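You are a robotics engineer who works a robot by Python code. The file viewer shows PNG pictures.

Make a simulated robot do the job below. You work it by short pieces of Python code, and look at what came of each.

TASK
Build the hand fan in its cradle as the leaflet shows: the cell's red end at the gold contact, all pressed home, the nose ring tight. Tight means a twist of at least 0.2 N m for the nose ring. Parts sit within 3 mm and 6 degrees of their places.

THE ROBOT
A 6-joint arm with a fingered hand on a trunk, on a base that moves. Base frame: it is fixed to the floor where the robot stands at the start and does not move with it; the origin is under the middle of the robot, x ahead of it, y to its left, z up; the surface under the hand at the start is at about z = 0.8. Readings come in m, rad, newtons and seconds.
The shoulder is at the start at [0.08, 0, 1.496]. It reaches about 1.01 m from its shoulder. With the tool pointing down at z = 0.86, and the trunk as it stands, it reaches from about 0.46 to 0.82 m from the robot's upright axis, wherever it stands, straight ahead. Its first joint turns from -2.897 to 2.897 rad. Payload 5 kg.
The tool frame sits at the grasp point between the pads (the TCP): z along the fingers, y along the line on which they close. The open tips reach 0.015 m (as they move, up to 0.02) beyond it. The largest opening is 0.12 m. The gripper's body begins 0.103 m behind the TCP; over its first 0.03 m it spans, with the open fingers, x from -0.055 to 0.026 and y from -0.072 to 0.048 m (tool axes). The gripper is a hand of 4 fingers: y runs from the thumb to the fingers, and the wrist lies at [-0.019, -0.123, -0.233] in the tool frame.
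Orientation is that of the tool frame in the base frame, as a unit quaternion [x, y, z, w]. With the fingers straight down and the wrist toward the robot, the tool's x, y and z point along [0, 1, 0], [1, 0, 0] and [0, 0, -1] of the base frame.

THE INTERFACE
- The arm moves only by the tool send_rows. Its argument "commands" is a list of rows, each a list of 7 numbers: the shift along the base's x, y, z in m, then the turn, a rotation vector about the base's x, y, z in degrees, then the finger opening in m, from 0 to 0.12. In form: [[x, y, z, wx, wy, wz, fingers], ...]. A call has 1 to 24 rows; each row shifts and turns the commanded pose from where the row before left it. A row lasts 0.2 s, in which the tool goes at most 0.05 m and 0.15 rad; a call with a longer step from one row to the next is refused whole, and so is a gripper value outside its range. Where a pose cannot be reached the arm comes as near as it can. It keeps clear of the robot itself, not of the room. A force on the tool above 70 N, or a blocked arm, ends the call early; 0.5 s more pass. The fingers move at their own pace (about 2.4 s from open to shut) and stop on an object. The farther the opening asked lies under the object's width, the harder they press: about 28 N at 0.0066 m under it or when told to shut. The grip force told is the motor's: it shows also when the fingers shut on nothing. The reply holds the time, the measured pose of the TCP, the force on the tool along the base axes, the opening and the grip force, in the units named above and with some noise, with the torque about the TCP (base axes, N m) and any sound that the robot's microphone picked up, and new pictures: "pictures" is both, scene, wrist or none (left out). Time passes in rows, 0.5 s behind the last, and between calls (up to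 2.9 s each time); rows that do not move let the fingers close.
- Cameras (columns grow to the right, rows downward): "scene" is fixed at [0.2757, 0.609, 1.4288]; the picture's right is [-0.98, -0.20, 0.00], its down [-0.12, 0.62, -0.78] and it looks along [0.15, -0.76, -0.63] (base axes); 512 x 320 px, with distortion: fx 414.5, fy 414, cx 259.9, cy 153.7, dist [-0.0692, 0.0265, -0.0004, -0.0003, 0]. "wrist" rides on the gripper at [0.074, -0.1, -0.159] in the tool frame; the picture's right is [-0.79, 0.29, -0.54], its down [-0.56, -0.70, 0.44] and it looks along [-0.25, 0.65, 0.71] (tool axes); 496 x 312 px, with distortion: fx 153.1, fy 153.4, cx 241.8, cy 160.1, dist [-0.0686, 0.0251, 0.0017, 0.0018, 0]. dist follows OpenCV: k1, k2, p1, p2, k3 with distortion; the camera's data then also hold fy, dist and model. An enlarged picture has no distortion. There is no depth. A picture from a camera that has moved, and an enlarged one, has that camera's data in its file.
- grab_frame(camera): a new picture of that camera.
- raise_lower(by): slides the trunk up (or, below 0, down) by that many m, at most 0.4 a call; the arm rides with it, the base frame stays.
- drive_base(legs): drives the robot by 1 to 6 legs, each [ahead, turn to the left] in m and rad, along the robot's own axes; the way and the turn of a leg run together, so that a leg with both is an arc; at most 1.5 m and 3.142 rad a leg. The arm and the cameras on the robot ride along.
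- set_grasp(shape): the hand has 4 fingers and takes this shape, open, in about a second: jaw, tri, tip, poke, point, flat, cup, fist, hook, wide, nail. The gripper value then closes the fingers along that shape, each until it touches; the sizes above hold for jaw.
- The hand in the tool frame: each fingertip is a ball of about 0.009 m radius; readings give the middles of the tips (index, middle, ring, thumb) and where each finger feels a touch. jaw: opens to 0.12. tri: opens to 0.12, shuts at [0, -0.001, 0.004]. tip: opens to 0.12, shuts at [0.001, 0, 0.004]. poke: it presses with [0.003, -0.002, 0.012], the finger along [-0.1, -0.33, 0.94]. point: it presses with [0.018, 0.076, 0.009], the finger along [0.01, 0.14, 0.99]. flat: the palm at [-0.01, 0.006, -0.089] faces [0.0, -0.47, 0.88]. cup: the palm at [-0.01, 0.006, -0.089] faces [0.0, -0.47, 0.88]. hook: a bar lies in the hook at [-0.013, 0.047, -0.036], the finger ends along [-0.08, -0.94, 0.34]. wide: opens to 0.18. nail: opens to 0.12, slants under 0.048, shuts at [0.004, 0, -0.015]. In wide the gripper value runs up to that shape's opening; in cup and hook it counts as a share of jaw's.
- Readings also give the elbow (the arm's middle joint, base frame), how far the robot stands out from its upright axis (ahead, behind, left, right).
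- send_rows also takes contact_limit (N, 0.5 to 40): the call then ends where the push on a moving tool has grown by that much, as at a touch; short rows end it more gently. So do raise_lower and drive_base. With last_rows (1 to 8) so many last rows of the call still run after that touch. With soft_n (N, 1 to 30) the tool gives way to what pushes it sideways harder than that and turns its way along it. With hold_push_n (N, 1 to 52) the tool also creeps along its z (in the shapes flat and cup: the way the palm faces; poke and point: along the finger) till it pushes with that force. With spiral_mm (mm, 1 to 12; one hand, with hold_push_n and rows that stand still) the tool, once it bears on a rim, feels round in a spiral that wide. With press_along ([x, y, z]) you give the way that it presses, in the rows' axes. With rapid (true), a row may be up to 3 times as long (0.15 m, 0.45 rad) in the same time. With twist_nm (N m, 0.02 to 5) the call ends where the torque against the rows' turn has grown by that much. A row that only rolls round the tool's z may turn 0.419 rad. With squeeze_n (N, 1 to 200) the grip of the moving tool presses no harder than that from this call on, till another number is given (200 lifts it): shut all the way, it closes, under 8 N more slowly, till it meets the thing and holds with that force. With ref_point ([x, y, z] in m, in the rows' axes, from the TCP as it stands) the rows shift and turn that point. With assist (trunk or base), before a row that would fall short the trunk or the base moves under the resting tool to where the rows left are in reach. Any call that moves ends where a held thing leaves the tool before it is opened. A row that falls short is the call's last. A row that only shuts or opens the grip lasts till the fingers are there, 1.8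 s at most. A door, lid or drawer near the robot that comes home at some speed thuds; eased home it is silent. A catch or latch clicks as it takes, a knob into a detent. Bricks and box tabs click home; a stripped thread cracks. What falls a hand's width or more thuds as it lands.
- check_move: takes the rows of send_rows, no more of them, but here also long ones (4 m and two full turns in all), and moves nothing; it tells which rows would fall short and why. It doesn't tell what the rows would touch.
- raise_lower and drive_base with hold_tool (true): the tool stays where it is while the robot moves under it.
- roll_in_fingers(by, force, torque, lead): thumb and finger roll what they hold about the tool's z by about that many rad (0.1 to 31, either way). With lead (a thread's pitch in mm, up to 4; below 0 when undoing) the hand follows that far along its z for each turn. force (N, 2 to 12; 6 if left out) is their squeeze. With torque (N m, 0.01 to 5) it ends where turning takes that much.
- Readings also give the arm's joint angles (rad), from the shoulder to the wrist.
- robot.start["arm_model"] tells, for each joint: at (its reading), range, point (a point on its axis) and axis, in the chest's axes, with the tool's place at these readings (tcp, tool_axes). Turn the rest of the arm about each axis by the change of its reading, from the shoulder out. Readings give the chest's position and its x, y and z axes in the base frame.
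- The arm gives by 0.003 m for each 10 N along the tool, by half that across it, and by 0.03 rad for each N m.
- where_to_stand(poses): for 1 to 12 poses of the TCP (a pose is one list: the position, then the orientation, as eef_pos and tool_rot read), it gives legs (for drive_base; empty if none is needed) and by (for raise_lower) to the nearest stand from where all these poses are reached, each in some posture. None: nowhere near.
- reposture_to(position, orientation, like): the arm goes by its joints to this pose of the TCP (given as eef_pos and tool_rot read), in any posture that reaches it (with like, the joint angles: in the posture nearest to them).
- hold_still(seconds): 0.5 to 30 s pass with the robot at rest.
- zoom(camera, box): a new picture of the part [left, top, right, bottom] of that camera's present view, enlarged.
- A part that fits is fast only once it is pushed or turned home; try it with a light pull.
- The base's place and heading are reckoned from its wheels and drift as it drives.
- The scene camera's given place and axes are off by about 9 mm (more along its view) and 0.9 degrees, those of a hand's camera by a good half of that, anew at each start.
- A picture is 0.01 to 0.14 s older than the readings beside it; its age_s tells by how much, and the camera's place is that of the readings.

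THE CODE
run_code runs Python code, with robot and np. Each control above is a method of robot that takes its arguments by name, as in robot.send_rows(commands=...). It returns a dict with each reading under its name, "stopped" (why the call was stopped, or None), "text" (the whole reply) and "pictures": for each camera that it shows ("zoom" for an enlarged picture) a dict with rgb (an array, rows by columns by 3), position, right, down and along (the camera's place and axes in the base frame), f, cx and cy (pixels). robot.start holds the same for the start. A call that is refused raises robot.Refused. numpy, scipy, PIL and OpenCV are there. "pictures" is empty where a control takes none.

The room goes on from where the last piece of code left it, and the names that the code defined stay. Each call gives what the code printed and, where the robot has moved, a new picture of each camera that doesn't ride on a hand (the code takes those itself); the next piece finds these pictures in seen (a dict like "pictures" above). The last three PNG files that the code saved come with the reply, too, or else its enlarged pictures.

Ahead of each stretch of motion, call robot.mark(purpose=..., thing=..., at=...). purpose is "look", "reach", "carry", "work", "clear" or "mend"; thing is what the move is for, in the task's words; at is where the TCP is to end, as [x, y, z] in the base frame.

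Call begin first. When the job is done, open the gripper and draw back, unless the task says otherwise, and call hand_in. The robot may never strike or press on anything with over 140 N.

Request:
begin()

```text
The code runs in /workdir/runs/start0.
time_s: 0.0
eef_pos: [0.7122, -0.061, 1.0269]
tool_rot: [0.707, 0.707, 0.0, 0.0]
force: [-0.3, -0.3, 0.6]
ft_torque: [-0.02, 0.01, 0.0]
finger_gap: 0.1197
grasp_force: 0.1
shape: jaw
fingertips: [[0.0083, 0.0679, 0.0041], [-0.0141, 0.0688, 0.0054], [-0.0363, 0.0692, 0.0001], [0.0, -0.0689, 0.0018]]
joint angles: [0.157, 0.405, 0.0, 1.646, 0.094, -1.412, -0.14]
elbow: [0.2733, -0.0304, 1.1345]
trunk travel left (down, up): [-0.775, 0.065]
robot x, y, heading: [0.0002, -0.004, 0.001]
stands out: [0.804, 0.296, 0.338, 0.338]
chest position: [0.0006, 0.0006, 1.4962]
chest axes: [[1.0, 0.0, -0.0001], [0.0, 1.0, 0.0], [0.0001, 0.0, 1.0]]
at 0 s; pictures: scene
```

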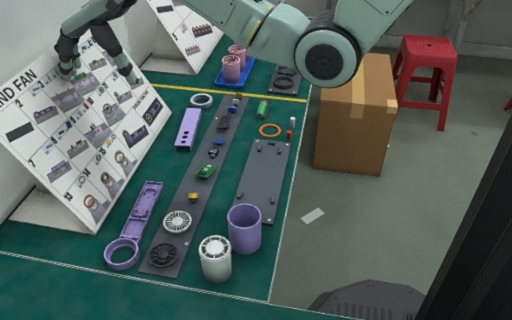

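```python
import numpy as np
from PIL import Image
print(robot.start.keys())
print(robot.start['text'])
print(robot.start['arm_model'])
for k,v in robot.start['pictures'].items():
    print(k,{a:(b if a!='rgb' else b.shape) for a,b in v.items()})
def save(p,name,scale=1):
    im=Image.fromarray(p['rgb'])
    if scale!=1: im=im.resize((int(im.width*scale),int(im.height*scale)),Image.LANCZOS)
    im.save(name)
r=robot.grab_frame(camera='wrist'); w=r['pictures']['wrist']; save(w,'w.png',2)
print({a:(b if a!='rgb' else b.shape) for a,b in w.items()})
r=robot.zoom(camera='scene',box=[0,30,180,240]); z=r['pictures']['zoom']; save(z,'z1.png')
print({a:(b if a!='rgb' else b.shape) for a,b in z.items()})
r=robot.zoom(camera='scene',box=[90,80,330,290]); z=r['pictures']['zoom']; save(z,'z2.png')
print({a:(b if a!='rgb' else b.shape) for a,b in z.items()})
```

```text
dict_keys(['stopped', 'text', 'time_s', 'eef_pos', 'tool_rot', 'force', 'ft_torque', 'finger_gap', 'grasp_force', 'shape', 'fingertips', 'joint angles', 'elbow', 'trunk travel left (down, up)', 'robot x, y, heading', 'stands out', 'chest position', 'chest axes', 'pictures', 'arm_model'])
time_s: 0.0
eef_pos: [0.7122, -0.061, 1.0269]
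tool_rot: [0.707, 0.707, 0.0, 0.0]
force: [-0.3, -0.3, 0.6]
ft_torque: [-0.02, 0.01, 0.0]
finger_gap: 0.1197
grasp_force: 0.1
shape: jaw
fingertips: [[0.0083, 0.0679, 0.0041], [-0.0141, 0.0688, 0.0054], [-0.0363, 0.0692, 0.0001], [0.0, -0.0689, 0.0018]]
joint angles: [0.157, 0.405, 0.0, 1.646, 0.094, -1.412, -0.14]
elbow: [0.2733, -0.0304, 1.1345]
trunk travel left (down, up): [-0.775, 0.065]
robot x, y, heading: [0.0002, -0.004, 0.001]
stands out: [0.804, 0.296, 0.338, 0.338]
chest position: [0.0006, 0.0006, 1.4962]
chest axes: [[1.0, 0.0, -0.0001], [0.0, 1.0, 0.0], [0.0001, 0.0, 1.0]]
{'at': [0.15638, 0.40527, 0.0, 1.64637, 0.09477, -1.41249, -0.14015], 'range': [[-2.86234, 2.86234], [-1.15192, 2.16421], [0.0, 0.0], [0.03491, 2.56563], [-2.86234, 2.86234], [-2.00713, 2.00713], [-3.00197, 3.00197]], 'point': [[0.0799, 0.0, 0.1051], [0.0799, 0.0, 0.0001], [0.1274, -0.0075, -0.1122], [0.2736, -0.0305, -0.3588], [0.3865, -0.0483, -0.3428], [0.5889, -0.0802, -0.2359], [0.6311, -0.0802, -0.2918]], 'axis': [[0.0001, 0.0, -1.0], [-0.1557, -0.9878, 0.0], [0.0, 0.0, 0.0], [-0.1557, -0.9878, 0.0], [0.8757, -0.138, 0.4626], [-0.1117, -0.9902, -0.084], [0.6019, -0.0002, -0.7986]], 'slides': [False, False, False, False, False, False, False], 'tcp': [0.7119, -0.0608, -0.4688], 'tool_axes': [[0.0001, 1.0, -0.0002], [1.0, -0.0001, 0.0001], [0.0001, -0.0002, -1.0]]}
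scene {'position': array([0.2757, 0.609 , 1.4288]), 'right': array([-0.9808, -0.195 ,  0.    ]), 'down': array([-0.1223,  0.6151, -0.7789]), 'along': array([ 0.1519, -0.7639, -0.6271]), 'f': 414.5, 'cx': 259.9, 'cy': 153.7, 'fy': 414.0, 'dist': array([-0.0692,  0.0265, -0.0004, -0.0003,  0.    ]), 'model': 'radial', 'age_s': 0.022, 'rgb': (320, 512, 3)}
wrist {'position': array([0.6114, 0.0121, 1.1845]), 'right': array([ 0.2877, -0.7892,  0.5425]), 'down': array([-0.7003, -0.5598, -0.4429]), 'along': array([ 0.6533, -0.2525, -0.7138]), 'f': 153.1, 'cx': 241.8, 'cy': 160.1, 'fy': 153.4, 'dist': array([-0.0686,  0.0251,  0.0017,  0.0018,  0.    ]), 'model': 'radial', 'age_s': 0.033, 'rgb': (312, 496, 3)}
{'position': array([0.6114, 0.0121, 1.1845]), 'right': array([ 0.2877, -0.7892,  0.5425]), 'down': array([-0.7003, -0.5598, -0.4429]), 'along': array([ 0.6533, -0.2525, -0.7138]), 'f': 153.1, 'cx': 241.8, 'cy': 160.1, 'fy': 153.4, 'dist': array([-0.0686,  0.0251,  0.0017,  0.0018,  0.    ]), 'model': 'radial', 'age_s': 0.033, 'rgb': (312, 496, 3)}
{'position': array([0.2757, 0.609 , 1.4288]), 'right': array([-0.9808, -0.195 ,  0.    ]), 'down': array([-0.1223,  0.6151, -0.7789]), 'along': array([ 0.1519, -0.7639, -0.6271]), 'f': 613.8, 'cx': 410.9, 'cy': 188.4, 'age_s': 0.022, 'rgb': (320, 512, 3)}
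{'position': array([0.2757, 0.609 , 1.4288]), 'right': array([-0.9808, -0.195 ,  0.    ]), 'down': array([-0.1223,  0.6151, -0.7789]), 'along': array([ 0.1519, -0.7639, -0.6271]), 'f': 620.8, 'cx': 332.4, 'cy': 111.7, 'age_s': 0.022, 'rgb': (320, 512, 3)}
at 0 s; pictures: w.png, z1.png, z2.png
```

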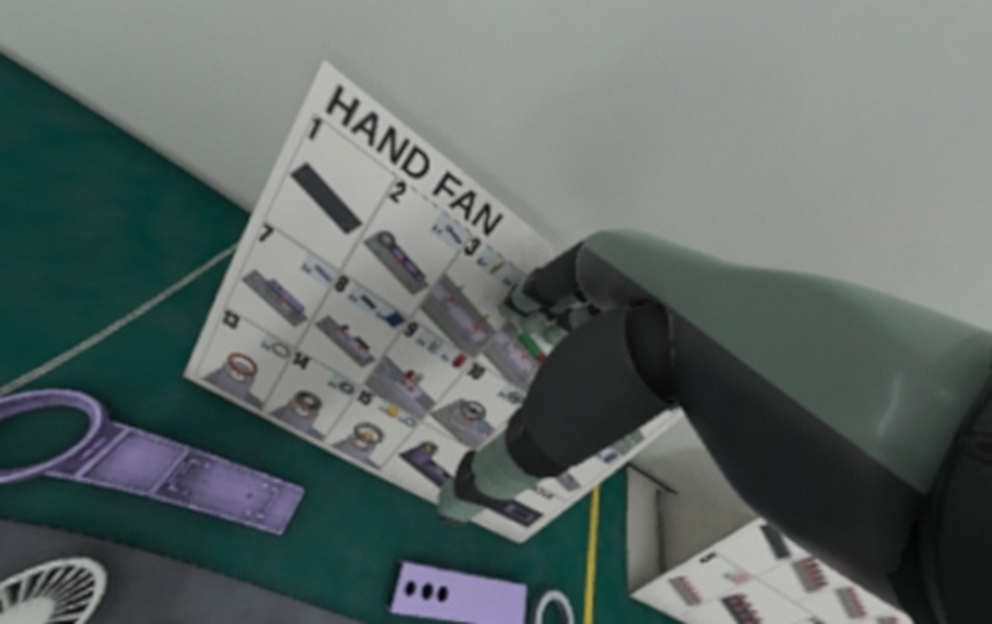

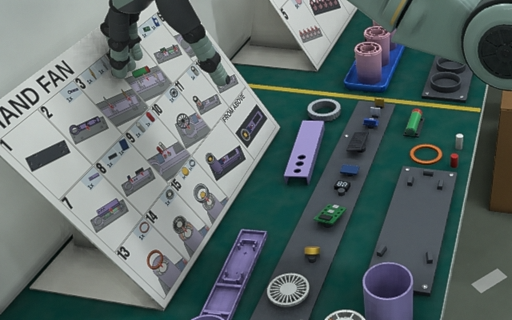

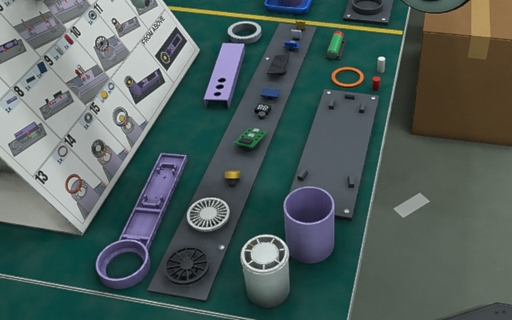

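```python
def zoom(box,cam='scene',name=None,scale=2):
    r=robot.zoom(camera=cam,box=[float(b) for b in box]); z=r['pictures']['zoom']
    if name: save(z,name,scale)
    return z
a=zoom([0,85,85,138],name='z1.png')
b=zoom([40,55,125,108],name='z2.png')
c=zoom([85,40,170,93],name='z3.png')
```

```text
at 0 s; pictures: z1.png, z2.png, z3.png
```

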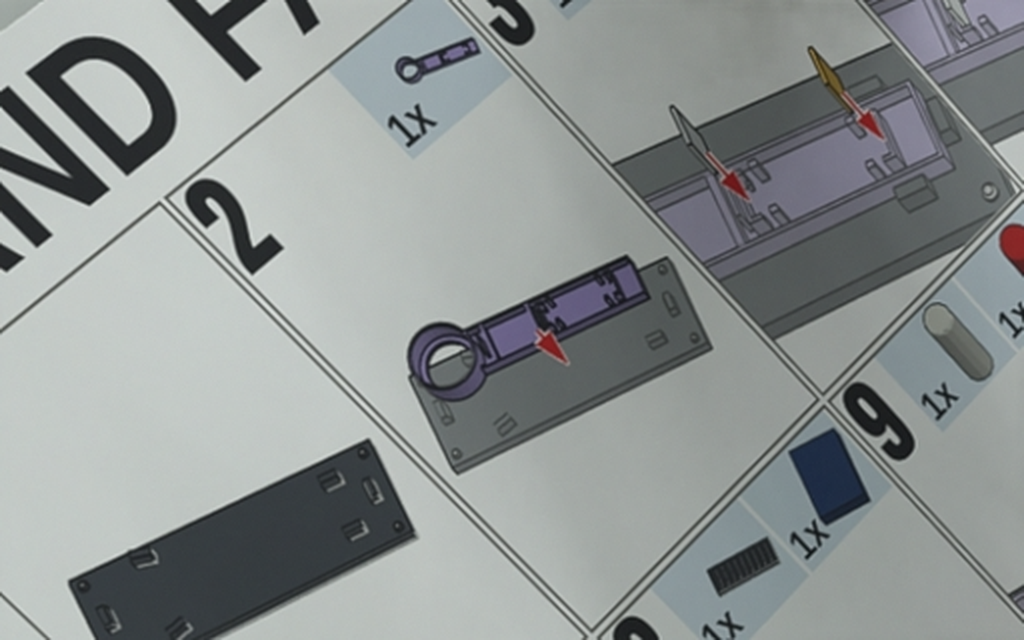

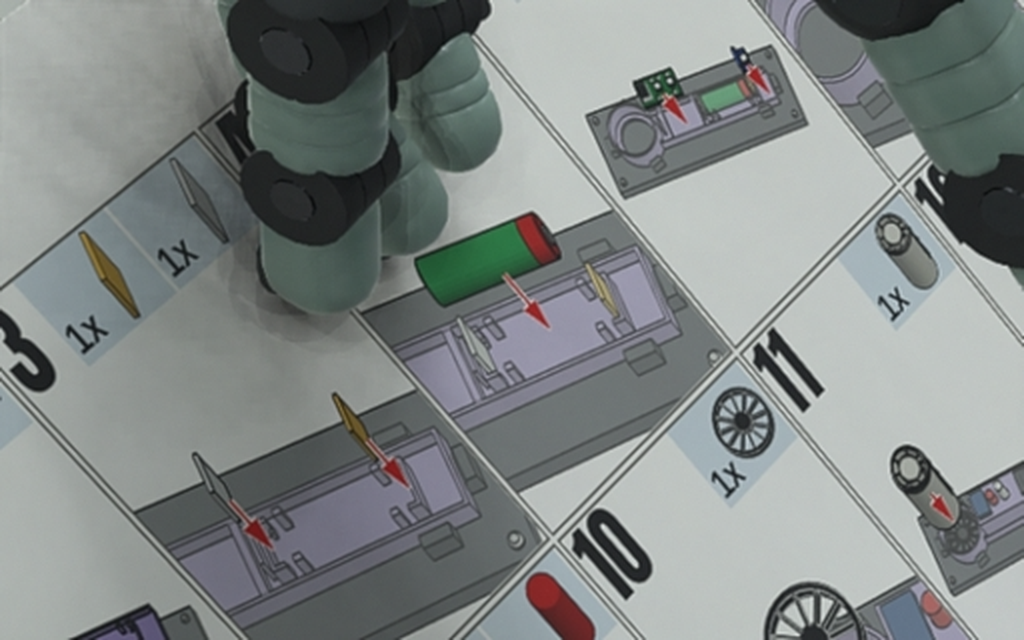

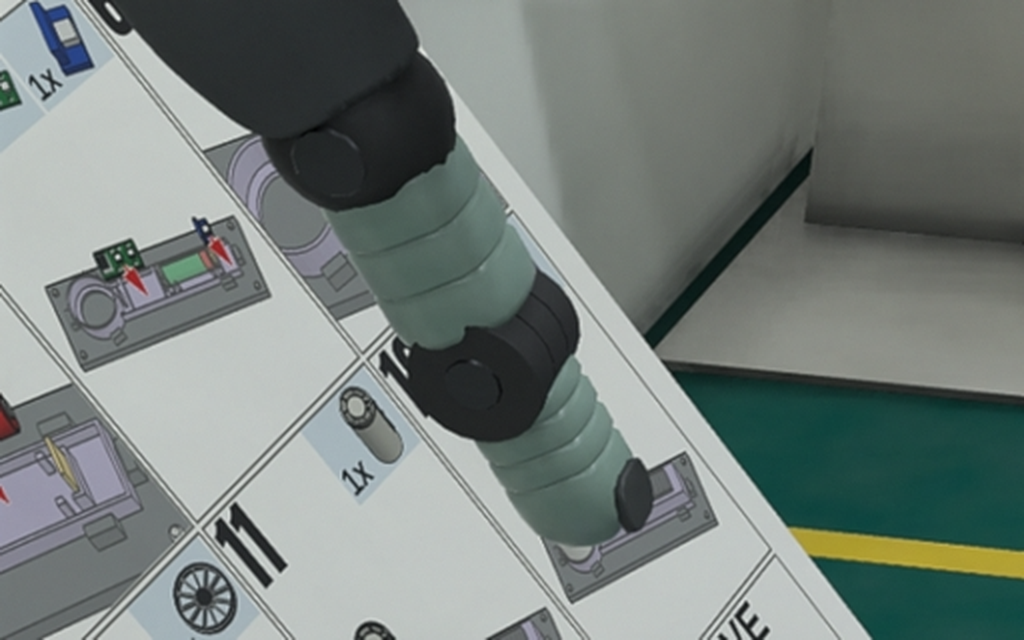

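```python
import cv2
def mosaic(x0,y0,x1,y1,cam='scene',S=6):
    # ideal-pinhole mosaic, returns dict like a picture
    W,H=(512,320) if cam=='scene' else (496,312)
    bw,bh=W/S,H/S
    tiles=[]
    xs=np.arange(x0,x1,bw*0.92); ys=np.arange(y0,y1,bh*0.92)
    for y in ys:
        for x in xs:
            x_=min(x,W-bw); y_=min(y,H-bh)
            tiles.append(zoom([x_,y_,x_+bw,y_+bh],cam))
    f=(414.5 if cam=='scene' else 153.1)*S
    u0=min(-t['cx']/t['f'] for t in tiles); u1=max((t['rgb'].shape[1]-t['cx'])/t['f'] for t in tiles)
    v0=min(-t['cy']/t['f'] for t in tiles); v1=max((t['rgb'].shape[0]-t['cy'])/t['f'] for t in tiles)
    w_,h_=int((u1-u0)*f),int((v1-v0)*f); cx,cy=-u0*f,-v0*f
    acc=np.zeros((h_,w_,3),np.float32); wt=np.zeros((h_,w_),np.float32)
    for t in tiles:
        s=f/t['f']; M=np.array([[s,0,cx-s*t['cx']],[0,s,cy-s*t['cy']]])
        h,w=t['rgb'].shape[:2]
        m=np.minimum.outer(np.minimum(np.arange(h),np.arange(h)[::-1]),np.minimum(np.arange(w),np.arange(w)[::-1])).astype(np.float32)
        im=cv2.warpAffine(t['rgb'],M,(w_,h_),flags=cv2.INTER_CUBIC,borderMode=cv2.BORDER_REPLICATE).astype(np.float32); mm=cv2.warpAffine(m,M,(w_,h_))
        acc+=im*mm[...,None]; wt+=mm
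    out=(acc/np.maximum(wt,1e-6)[...,None]).clip(0,255).astype(np.uint8)
    p={k:tiles[0][k] for k in ['position','right','down','along']}; p.update(rgb=out,f=f,cx=cx,cy=cy)
    return p
M0=mosaic(0,10,320,300)
print(M0['rgb'].shape,M0['f'],M0['cx'],M0['cy'])
save(M0,'m0.png')
```

```text
(1850, 2465, 3) 2487.0 1609.1662519306674 889.2452419561321
at 0 s; pictures: none, as the robot has not moved
```

View /workdir/runs/start0/m0.png

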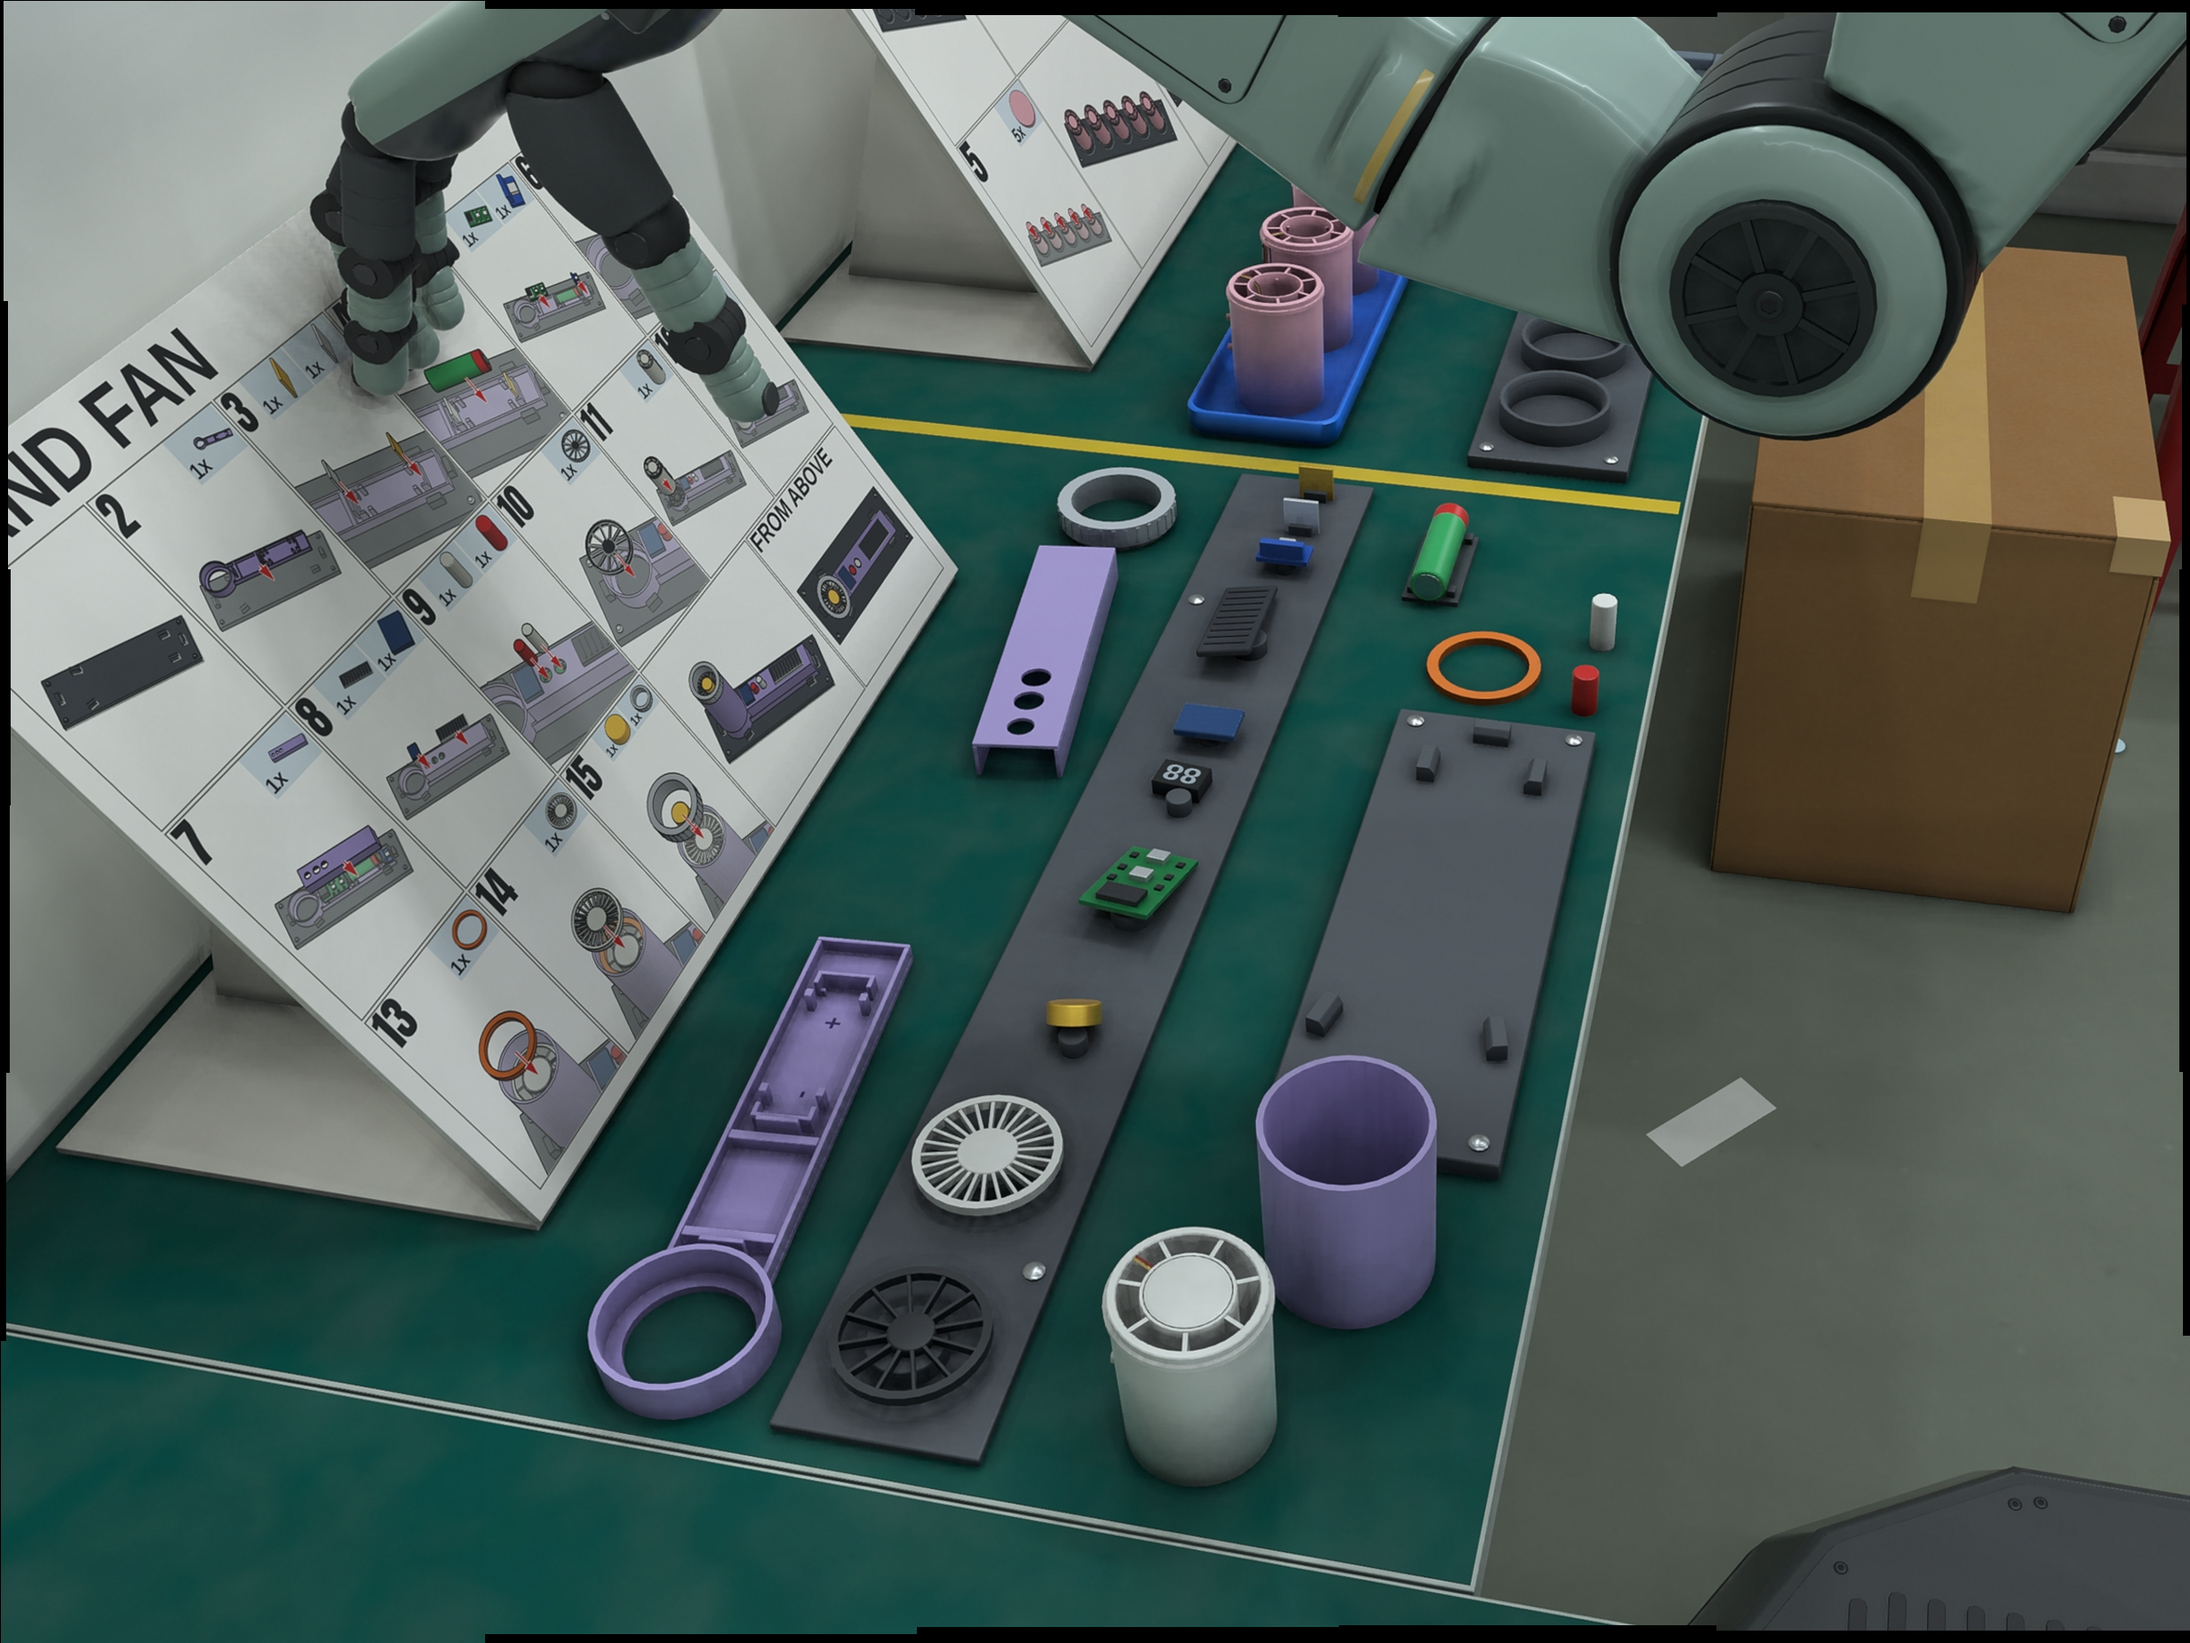

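```python
k=2465/2212
src=np.array([(90,510),(165,840),(545,1200),(953,572),(843,430),(220,405),(293,715),(400,603),(368,1030)],float)*k
g=np.array([(1,0),(0,1),(0,3),(6,3),(6,2),(2,0),(1,1),(2,1),(0,2)],float)
cw,ch=600,760
Hh,_=cv2.findHomography(src,g*[cw,ch]+[20,20])
print(cv2.perspectiveTransform(src[None],Hh)[0]-g*[cw,ch]-20)
L=cv2.warpPerspective(M0['rgb'],Hh,(6*cw+40,3*ch+40),flags=cv2.INTER_CUBIC)
Image.fromarray(L[:,:1840]).save('l1.png'); Image.fromarray(L[:,1800:]).save('l2.png')
```

```text
[[-3.30973206  1.15763063]
 [-0.14443328 -4.03399518]
 [-2.37796001 -1.58021467]
 [ 2.90165078 -0.93419254]
 [-3.01181173  1.15131421]
 [ 5.62840906 -2.07005095]
 [-0.49448128  5.17784067]
 [-3.47655926 -1.74819133]
 [ 4.28471963  2.8798937 ]]
at 0 s; pictures: none, as the robot has not moved
```

View /workdir/runs/start0/l1.png

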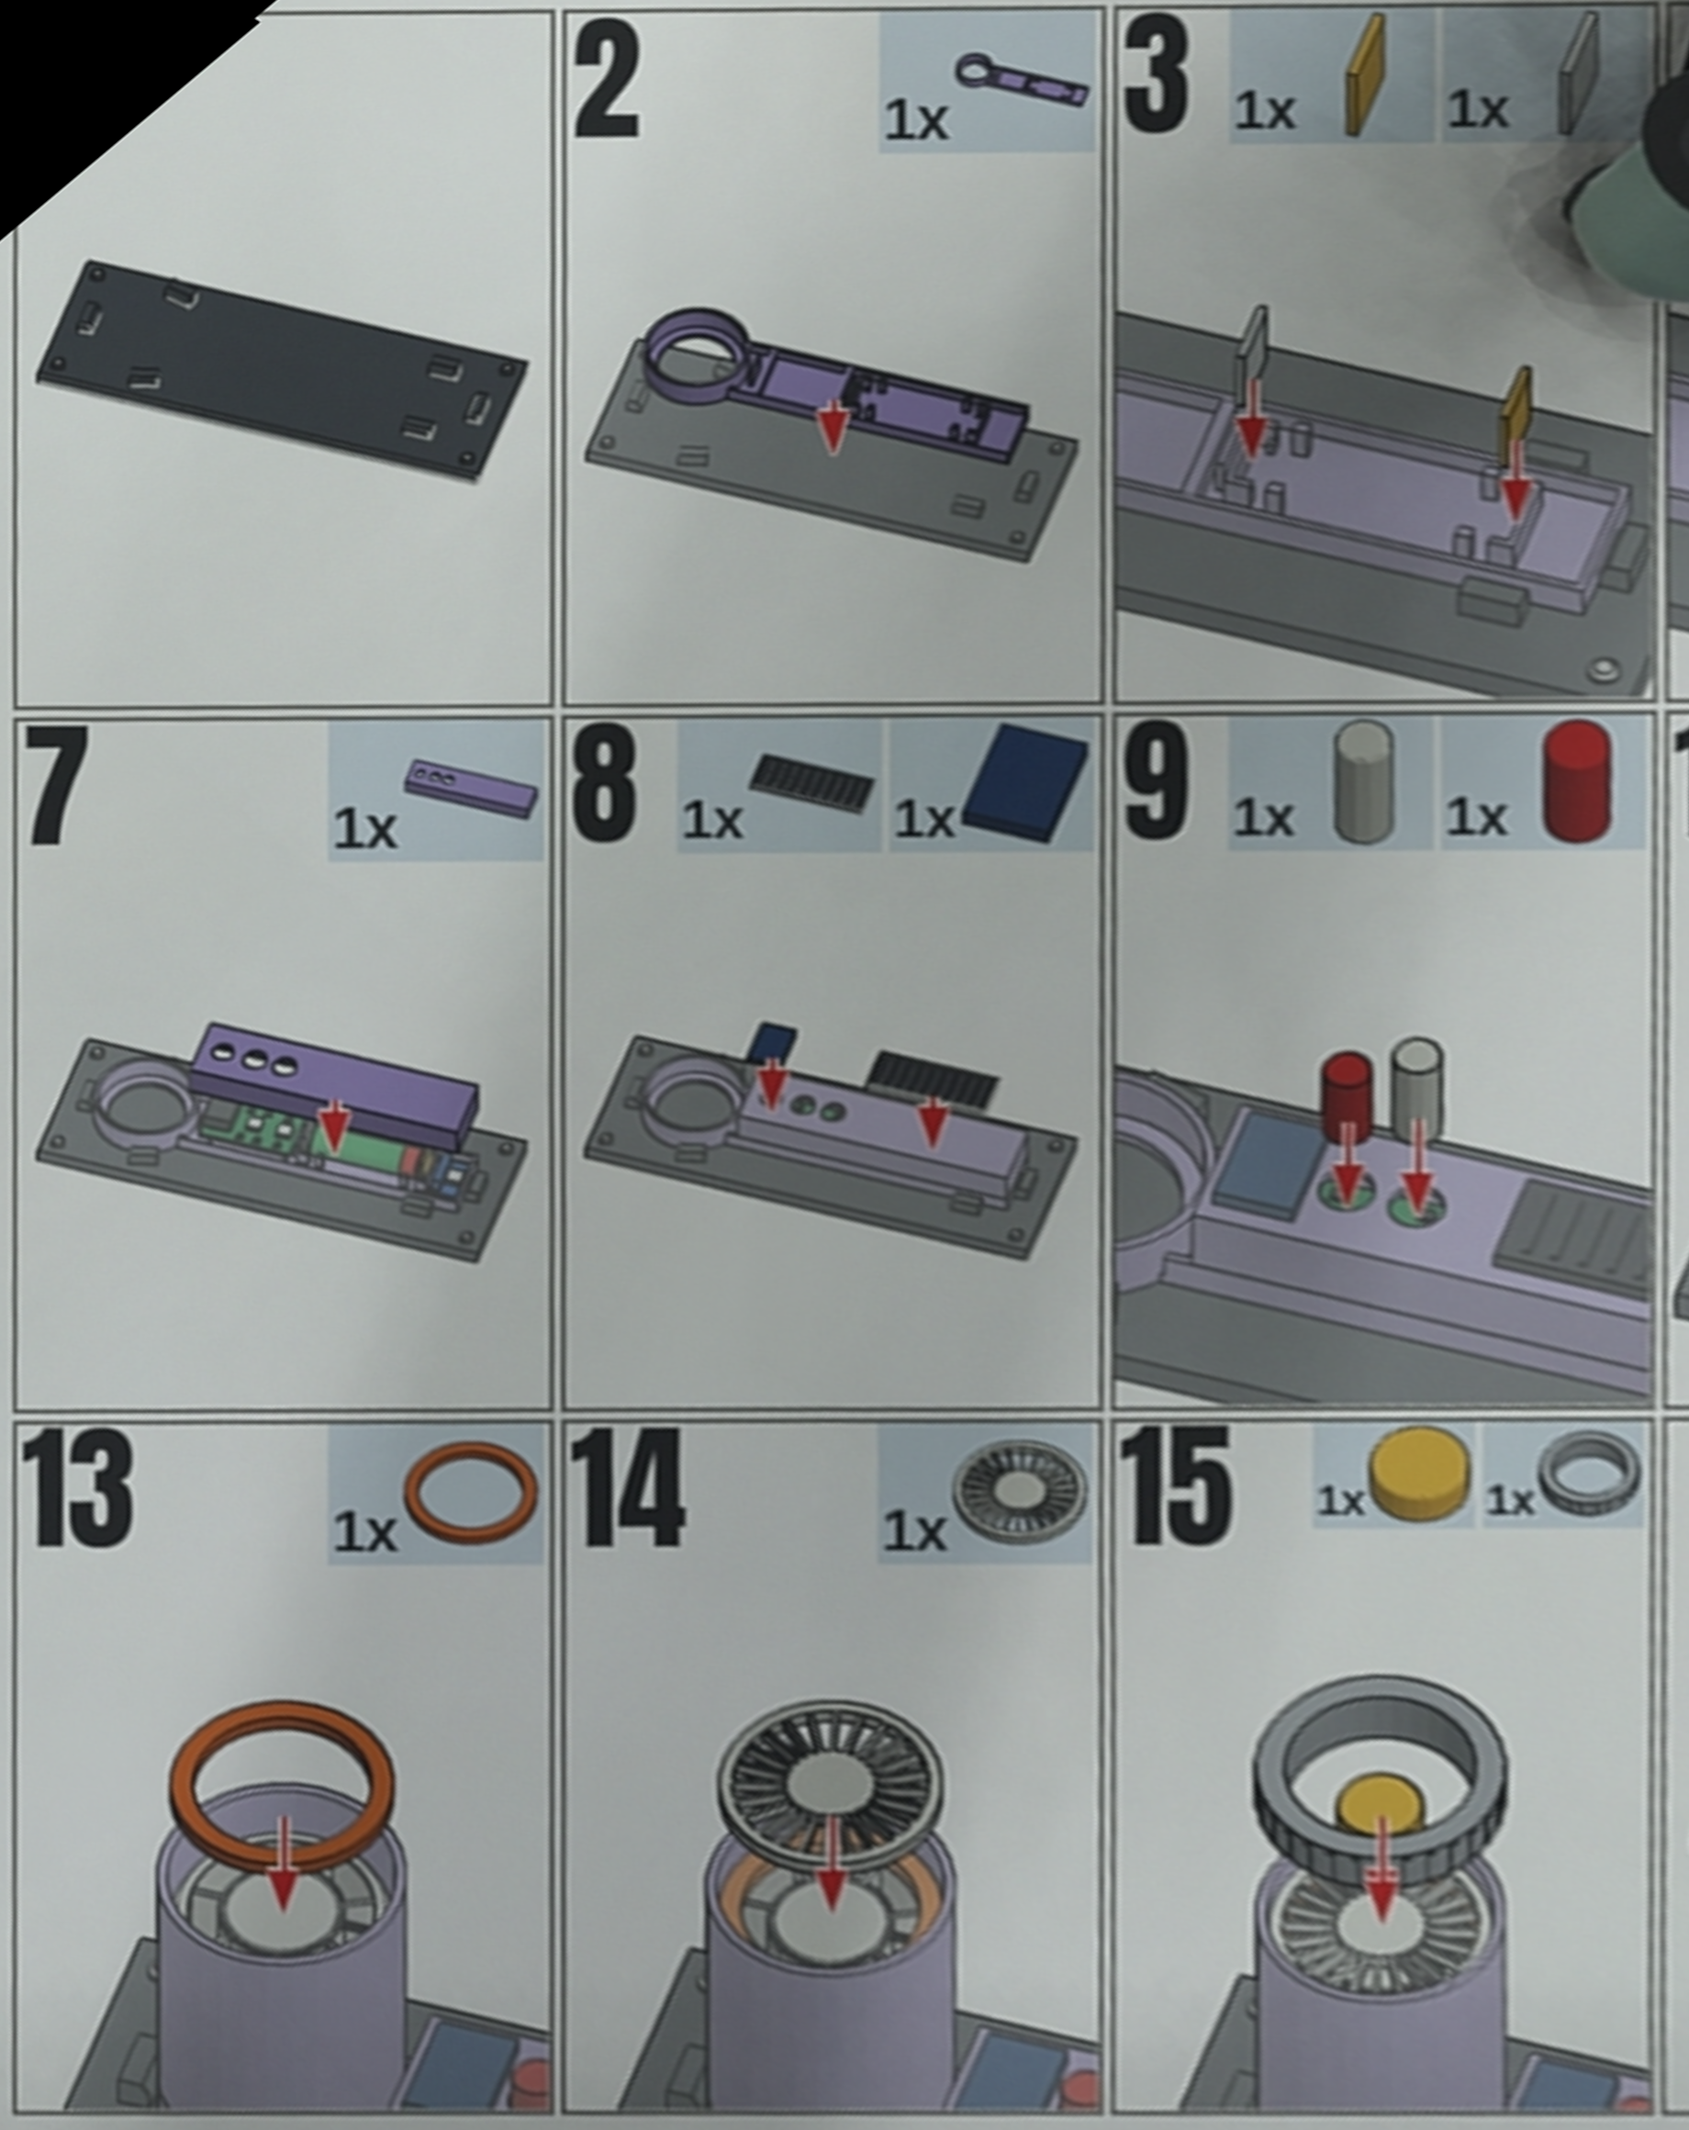

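View /workdir/runs/start0/l2.png

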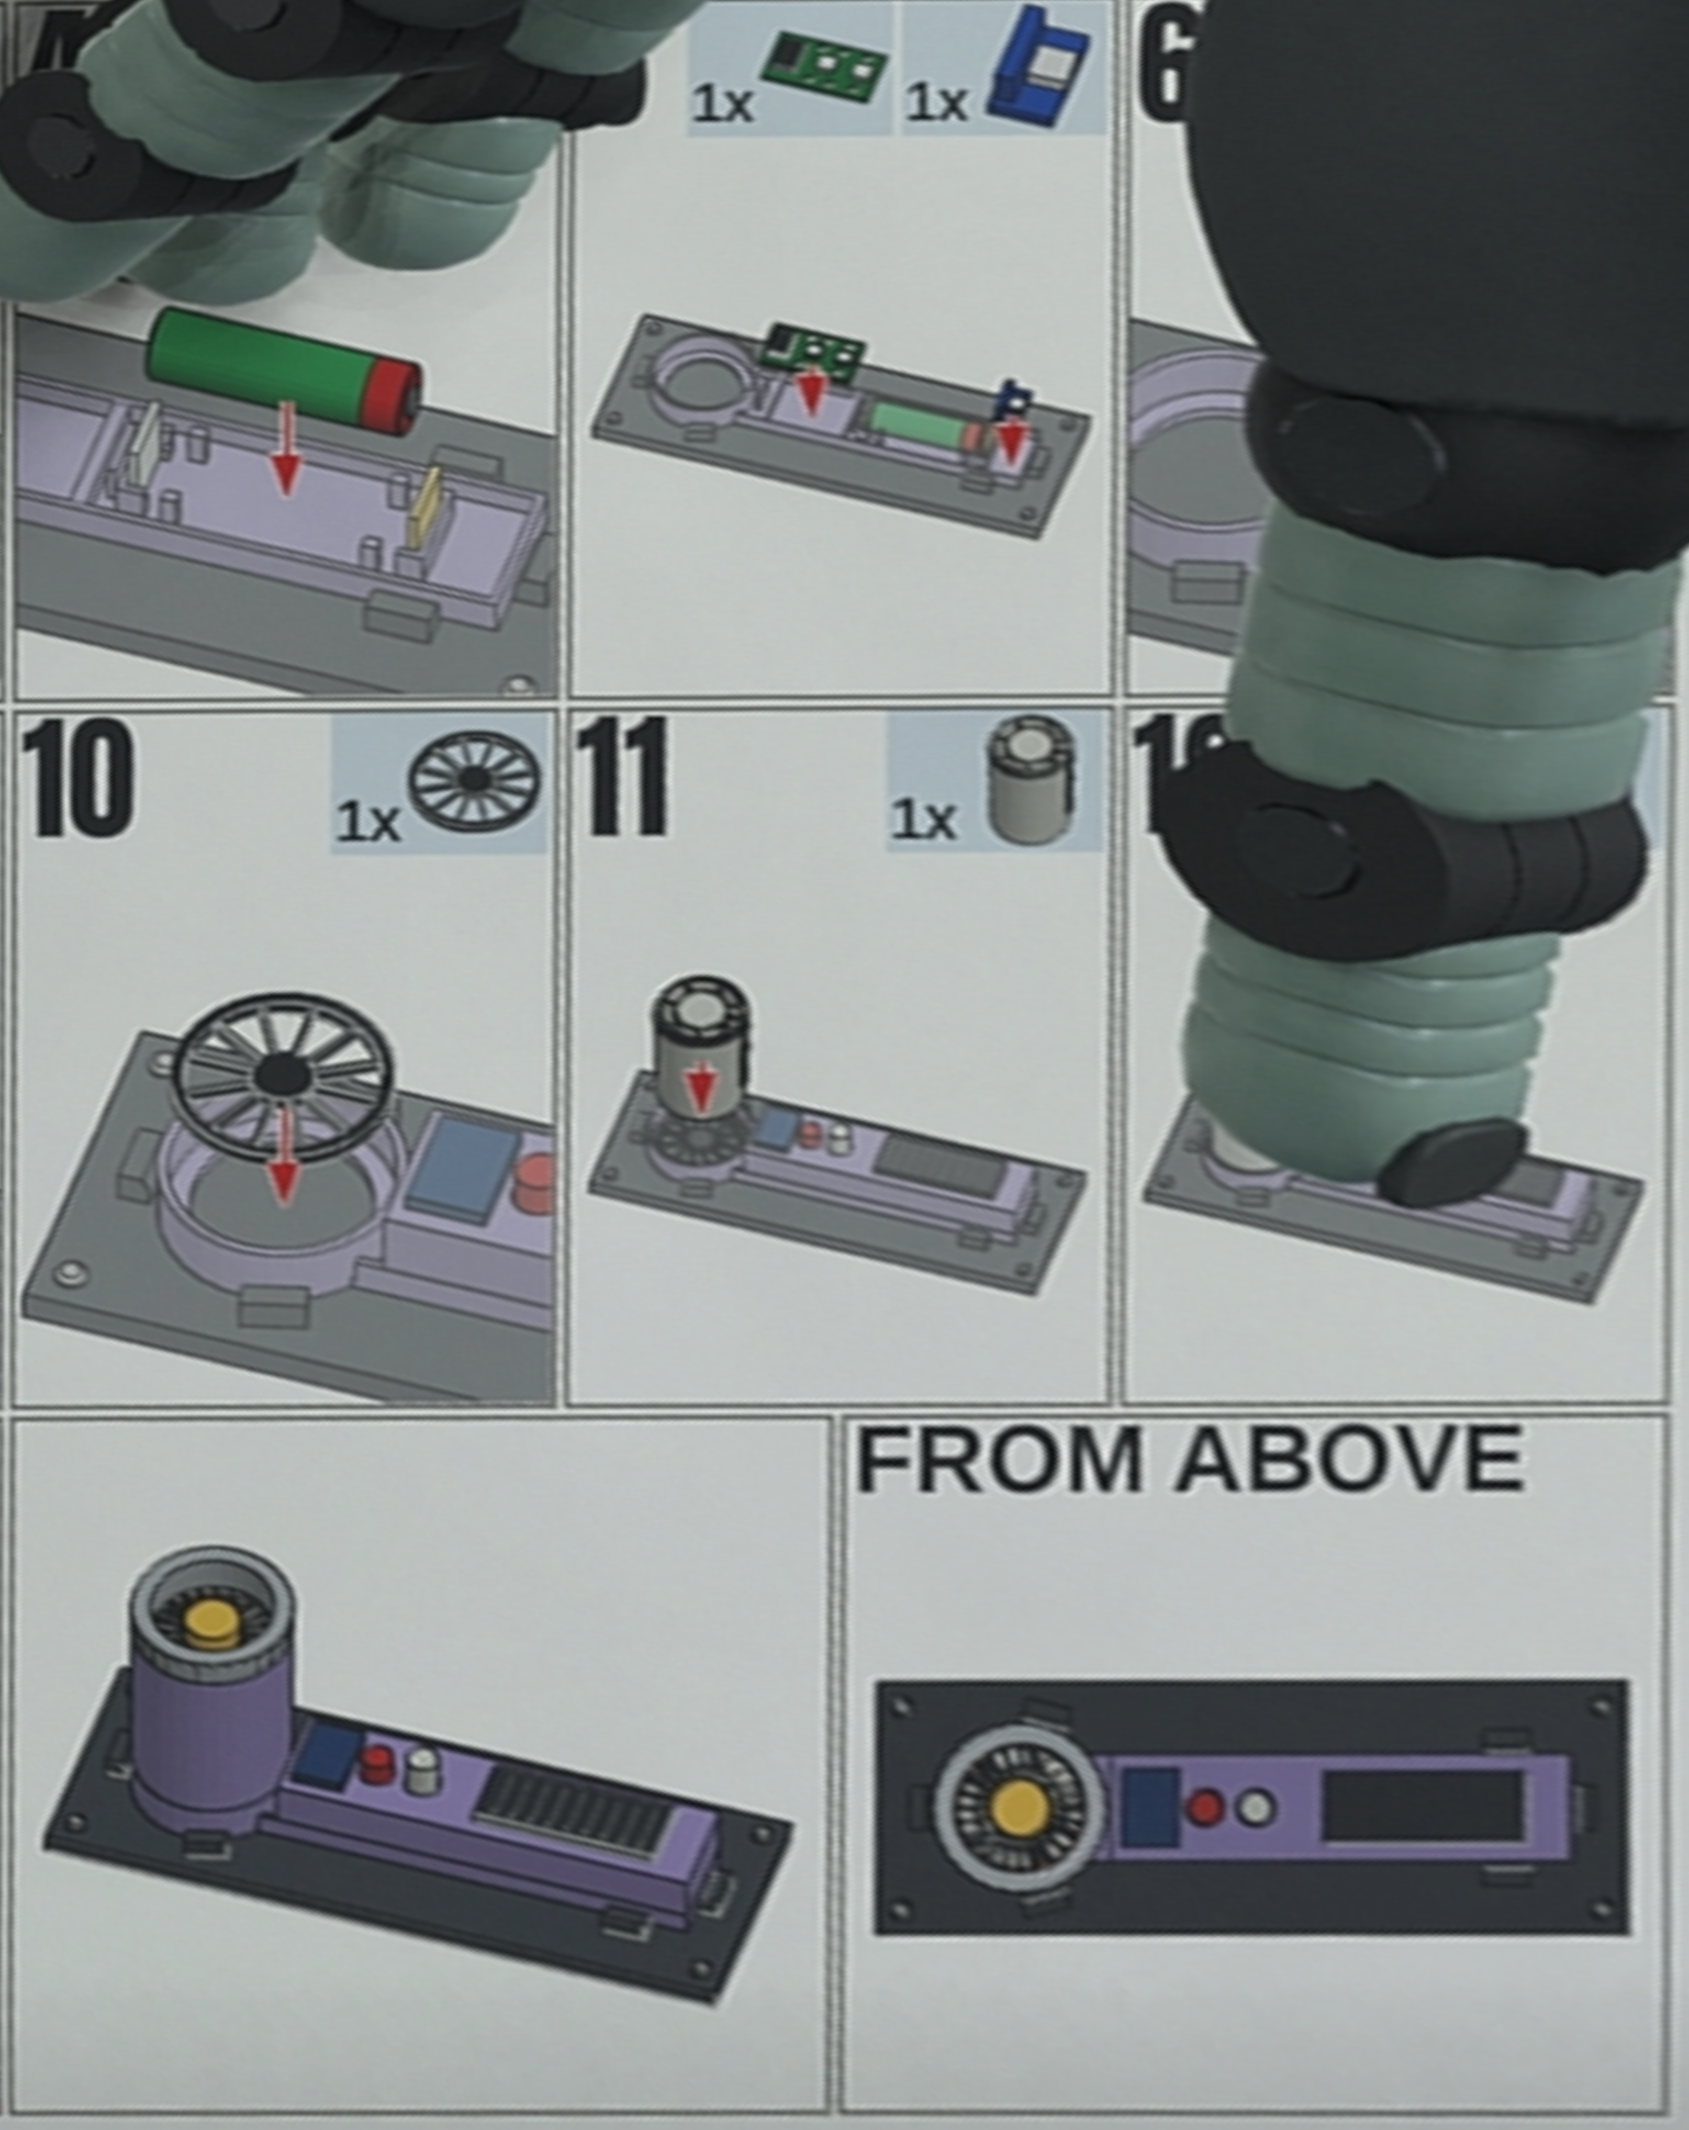

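```python
from scipy.spatial.transform import Rotation as Rot
from PIL import ImageDraw, ImageFont
np.set_printoptions(precision=4,suppress=True,linewidth=160)
def ray(p,u,v):
    d=p['along']+p['right']*(u-p['cx'])/p['f']+p['down']*(v-p['cy'])/p['f']
    return d/np.linalg.norm(d)
def onz(p,u,v,z):
    d=ray(p,u,v); t=(z-p['position'][2])/d[2]; return p['position']+t*d
def proj(p,X):
    X=np.asarray(X,float)-p['position']
    a=X@p['along']
    return np.stack([p['cx']+p['f']*(X@p['right'])/a,p['cy']+p['f']*(X@p['down'])/a],-1)
def ortho(p,z,x0,x1,y0,y1,res=0.0004,grid=0.05):
    # picture: up = +x, left = +y
    ys=np.arange(y1,y0,-res); xs=np.arange(x1,x0,-res)
    Y,X=np.meshgrid(ys,xs); P=np.stack([X,Y,np.full_like(X,z)],-1)
    uv=proj(p,P).astype(np.float32)
    im=cv2.remap(p['rgb'],uv[...,0],uv[...,1],cv2.INTER_CUBIC)
    if grid:
        for x in np.arange(np.ceil(x0/grid)*grid,x1,grid):
            r=int(round((x1-x)/res)); cv2.line(im,(0,r),(12,r),(255,255,0),1); cv2.putText(im,'%.3f'%x,(14,r+4),0,0.4,(255,255,0),1)
        for y in np.arange(np.ceil(y0/grid)*grid,y1,grid):
            c=int(round((y1-y)/res)); cv2.line(im,(c,0),(c,12),(255,255,0),1); cv2.putText(im,'%.3f'%y,(c-18,24),0,0.4,(255,255,0),1)
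    return im
Image.fromarray(ortho(M0,0.8,0.28,0.78,-0.4,0.35,0.0005)).save('o.png')
W0=mosaic(0,60,330,312,cam='wrist')
print(W0['rgb'].shape,W0['f'],W0['cx'],W0['cy'])
save(W0,'w0.png',0.5)
```

```text
(1585, 2423, 3) 918.5999999999999 1509.8202297761459 634.31016648955
at 0 s; pictures: o.png, w0.png
```

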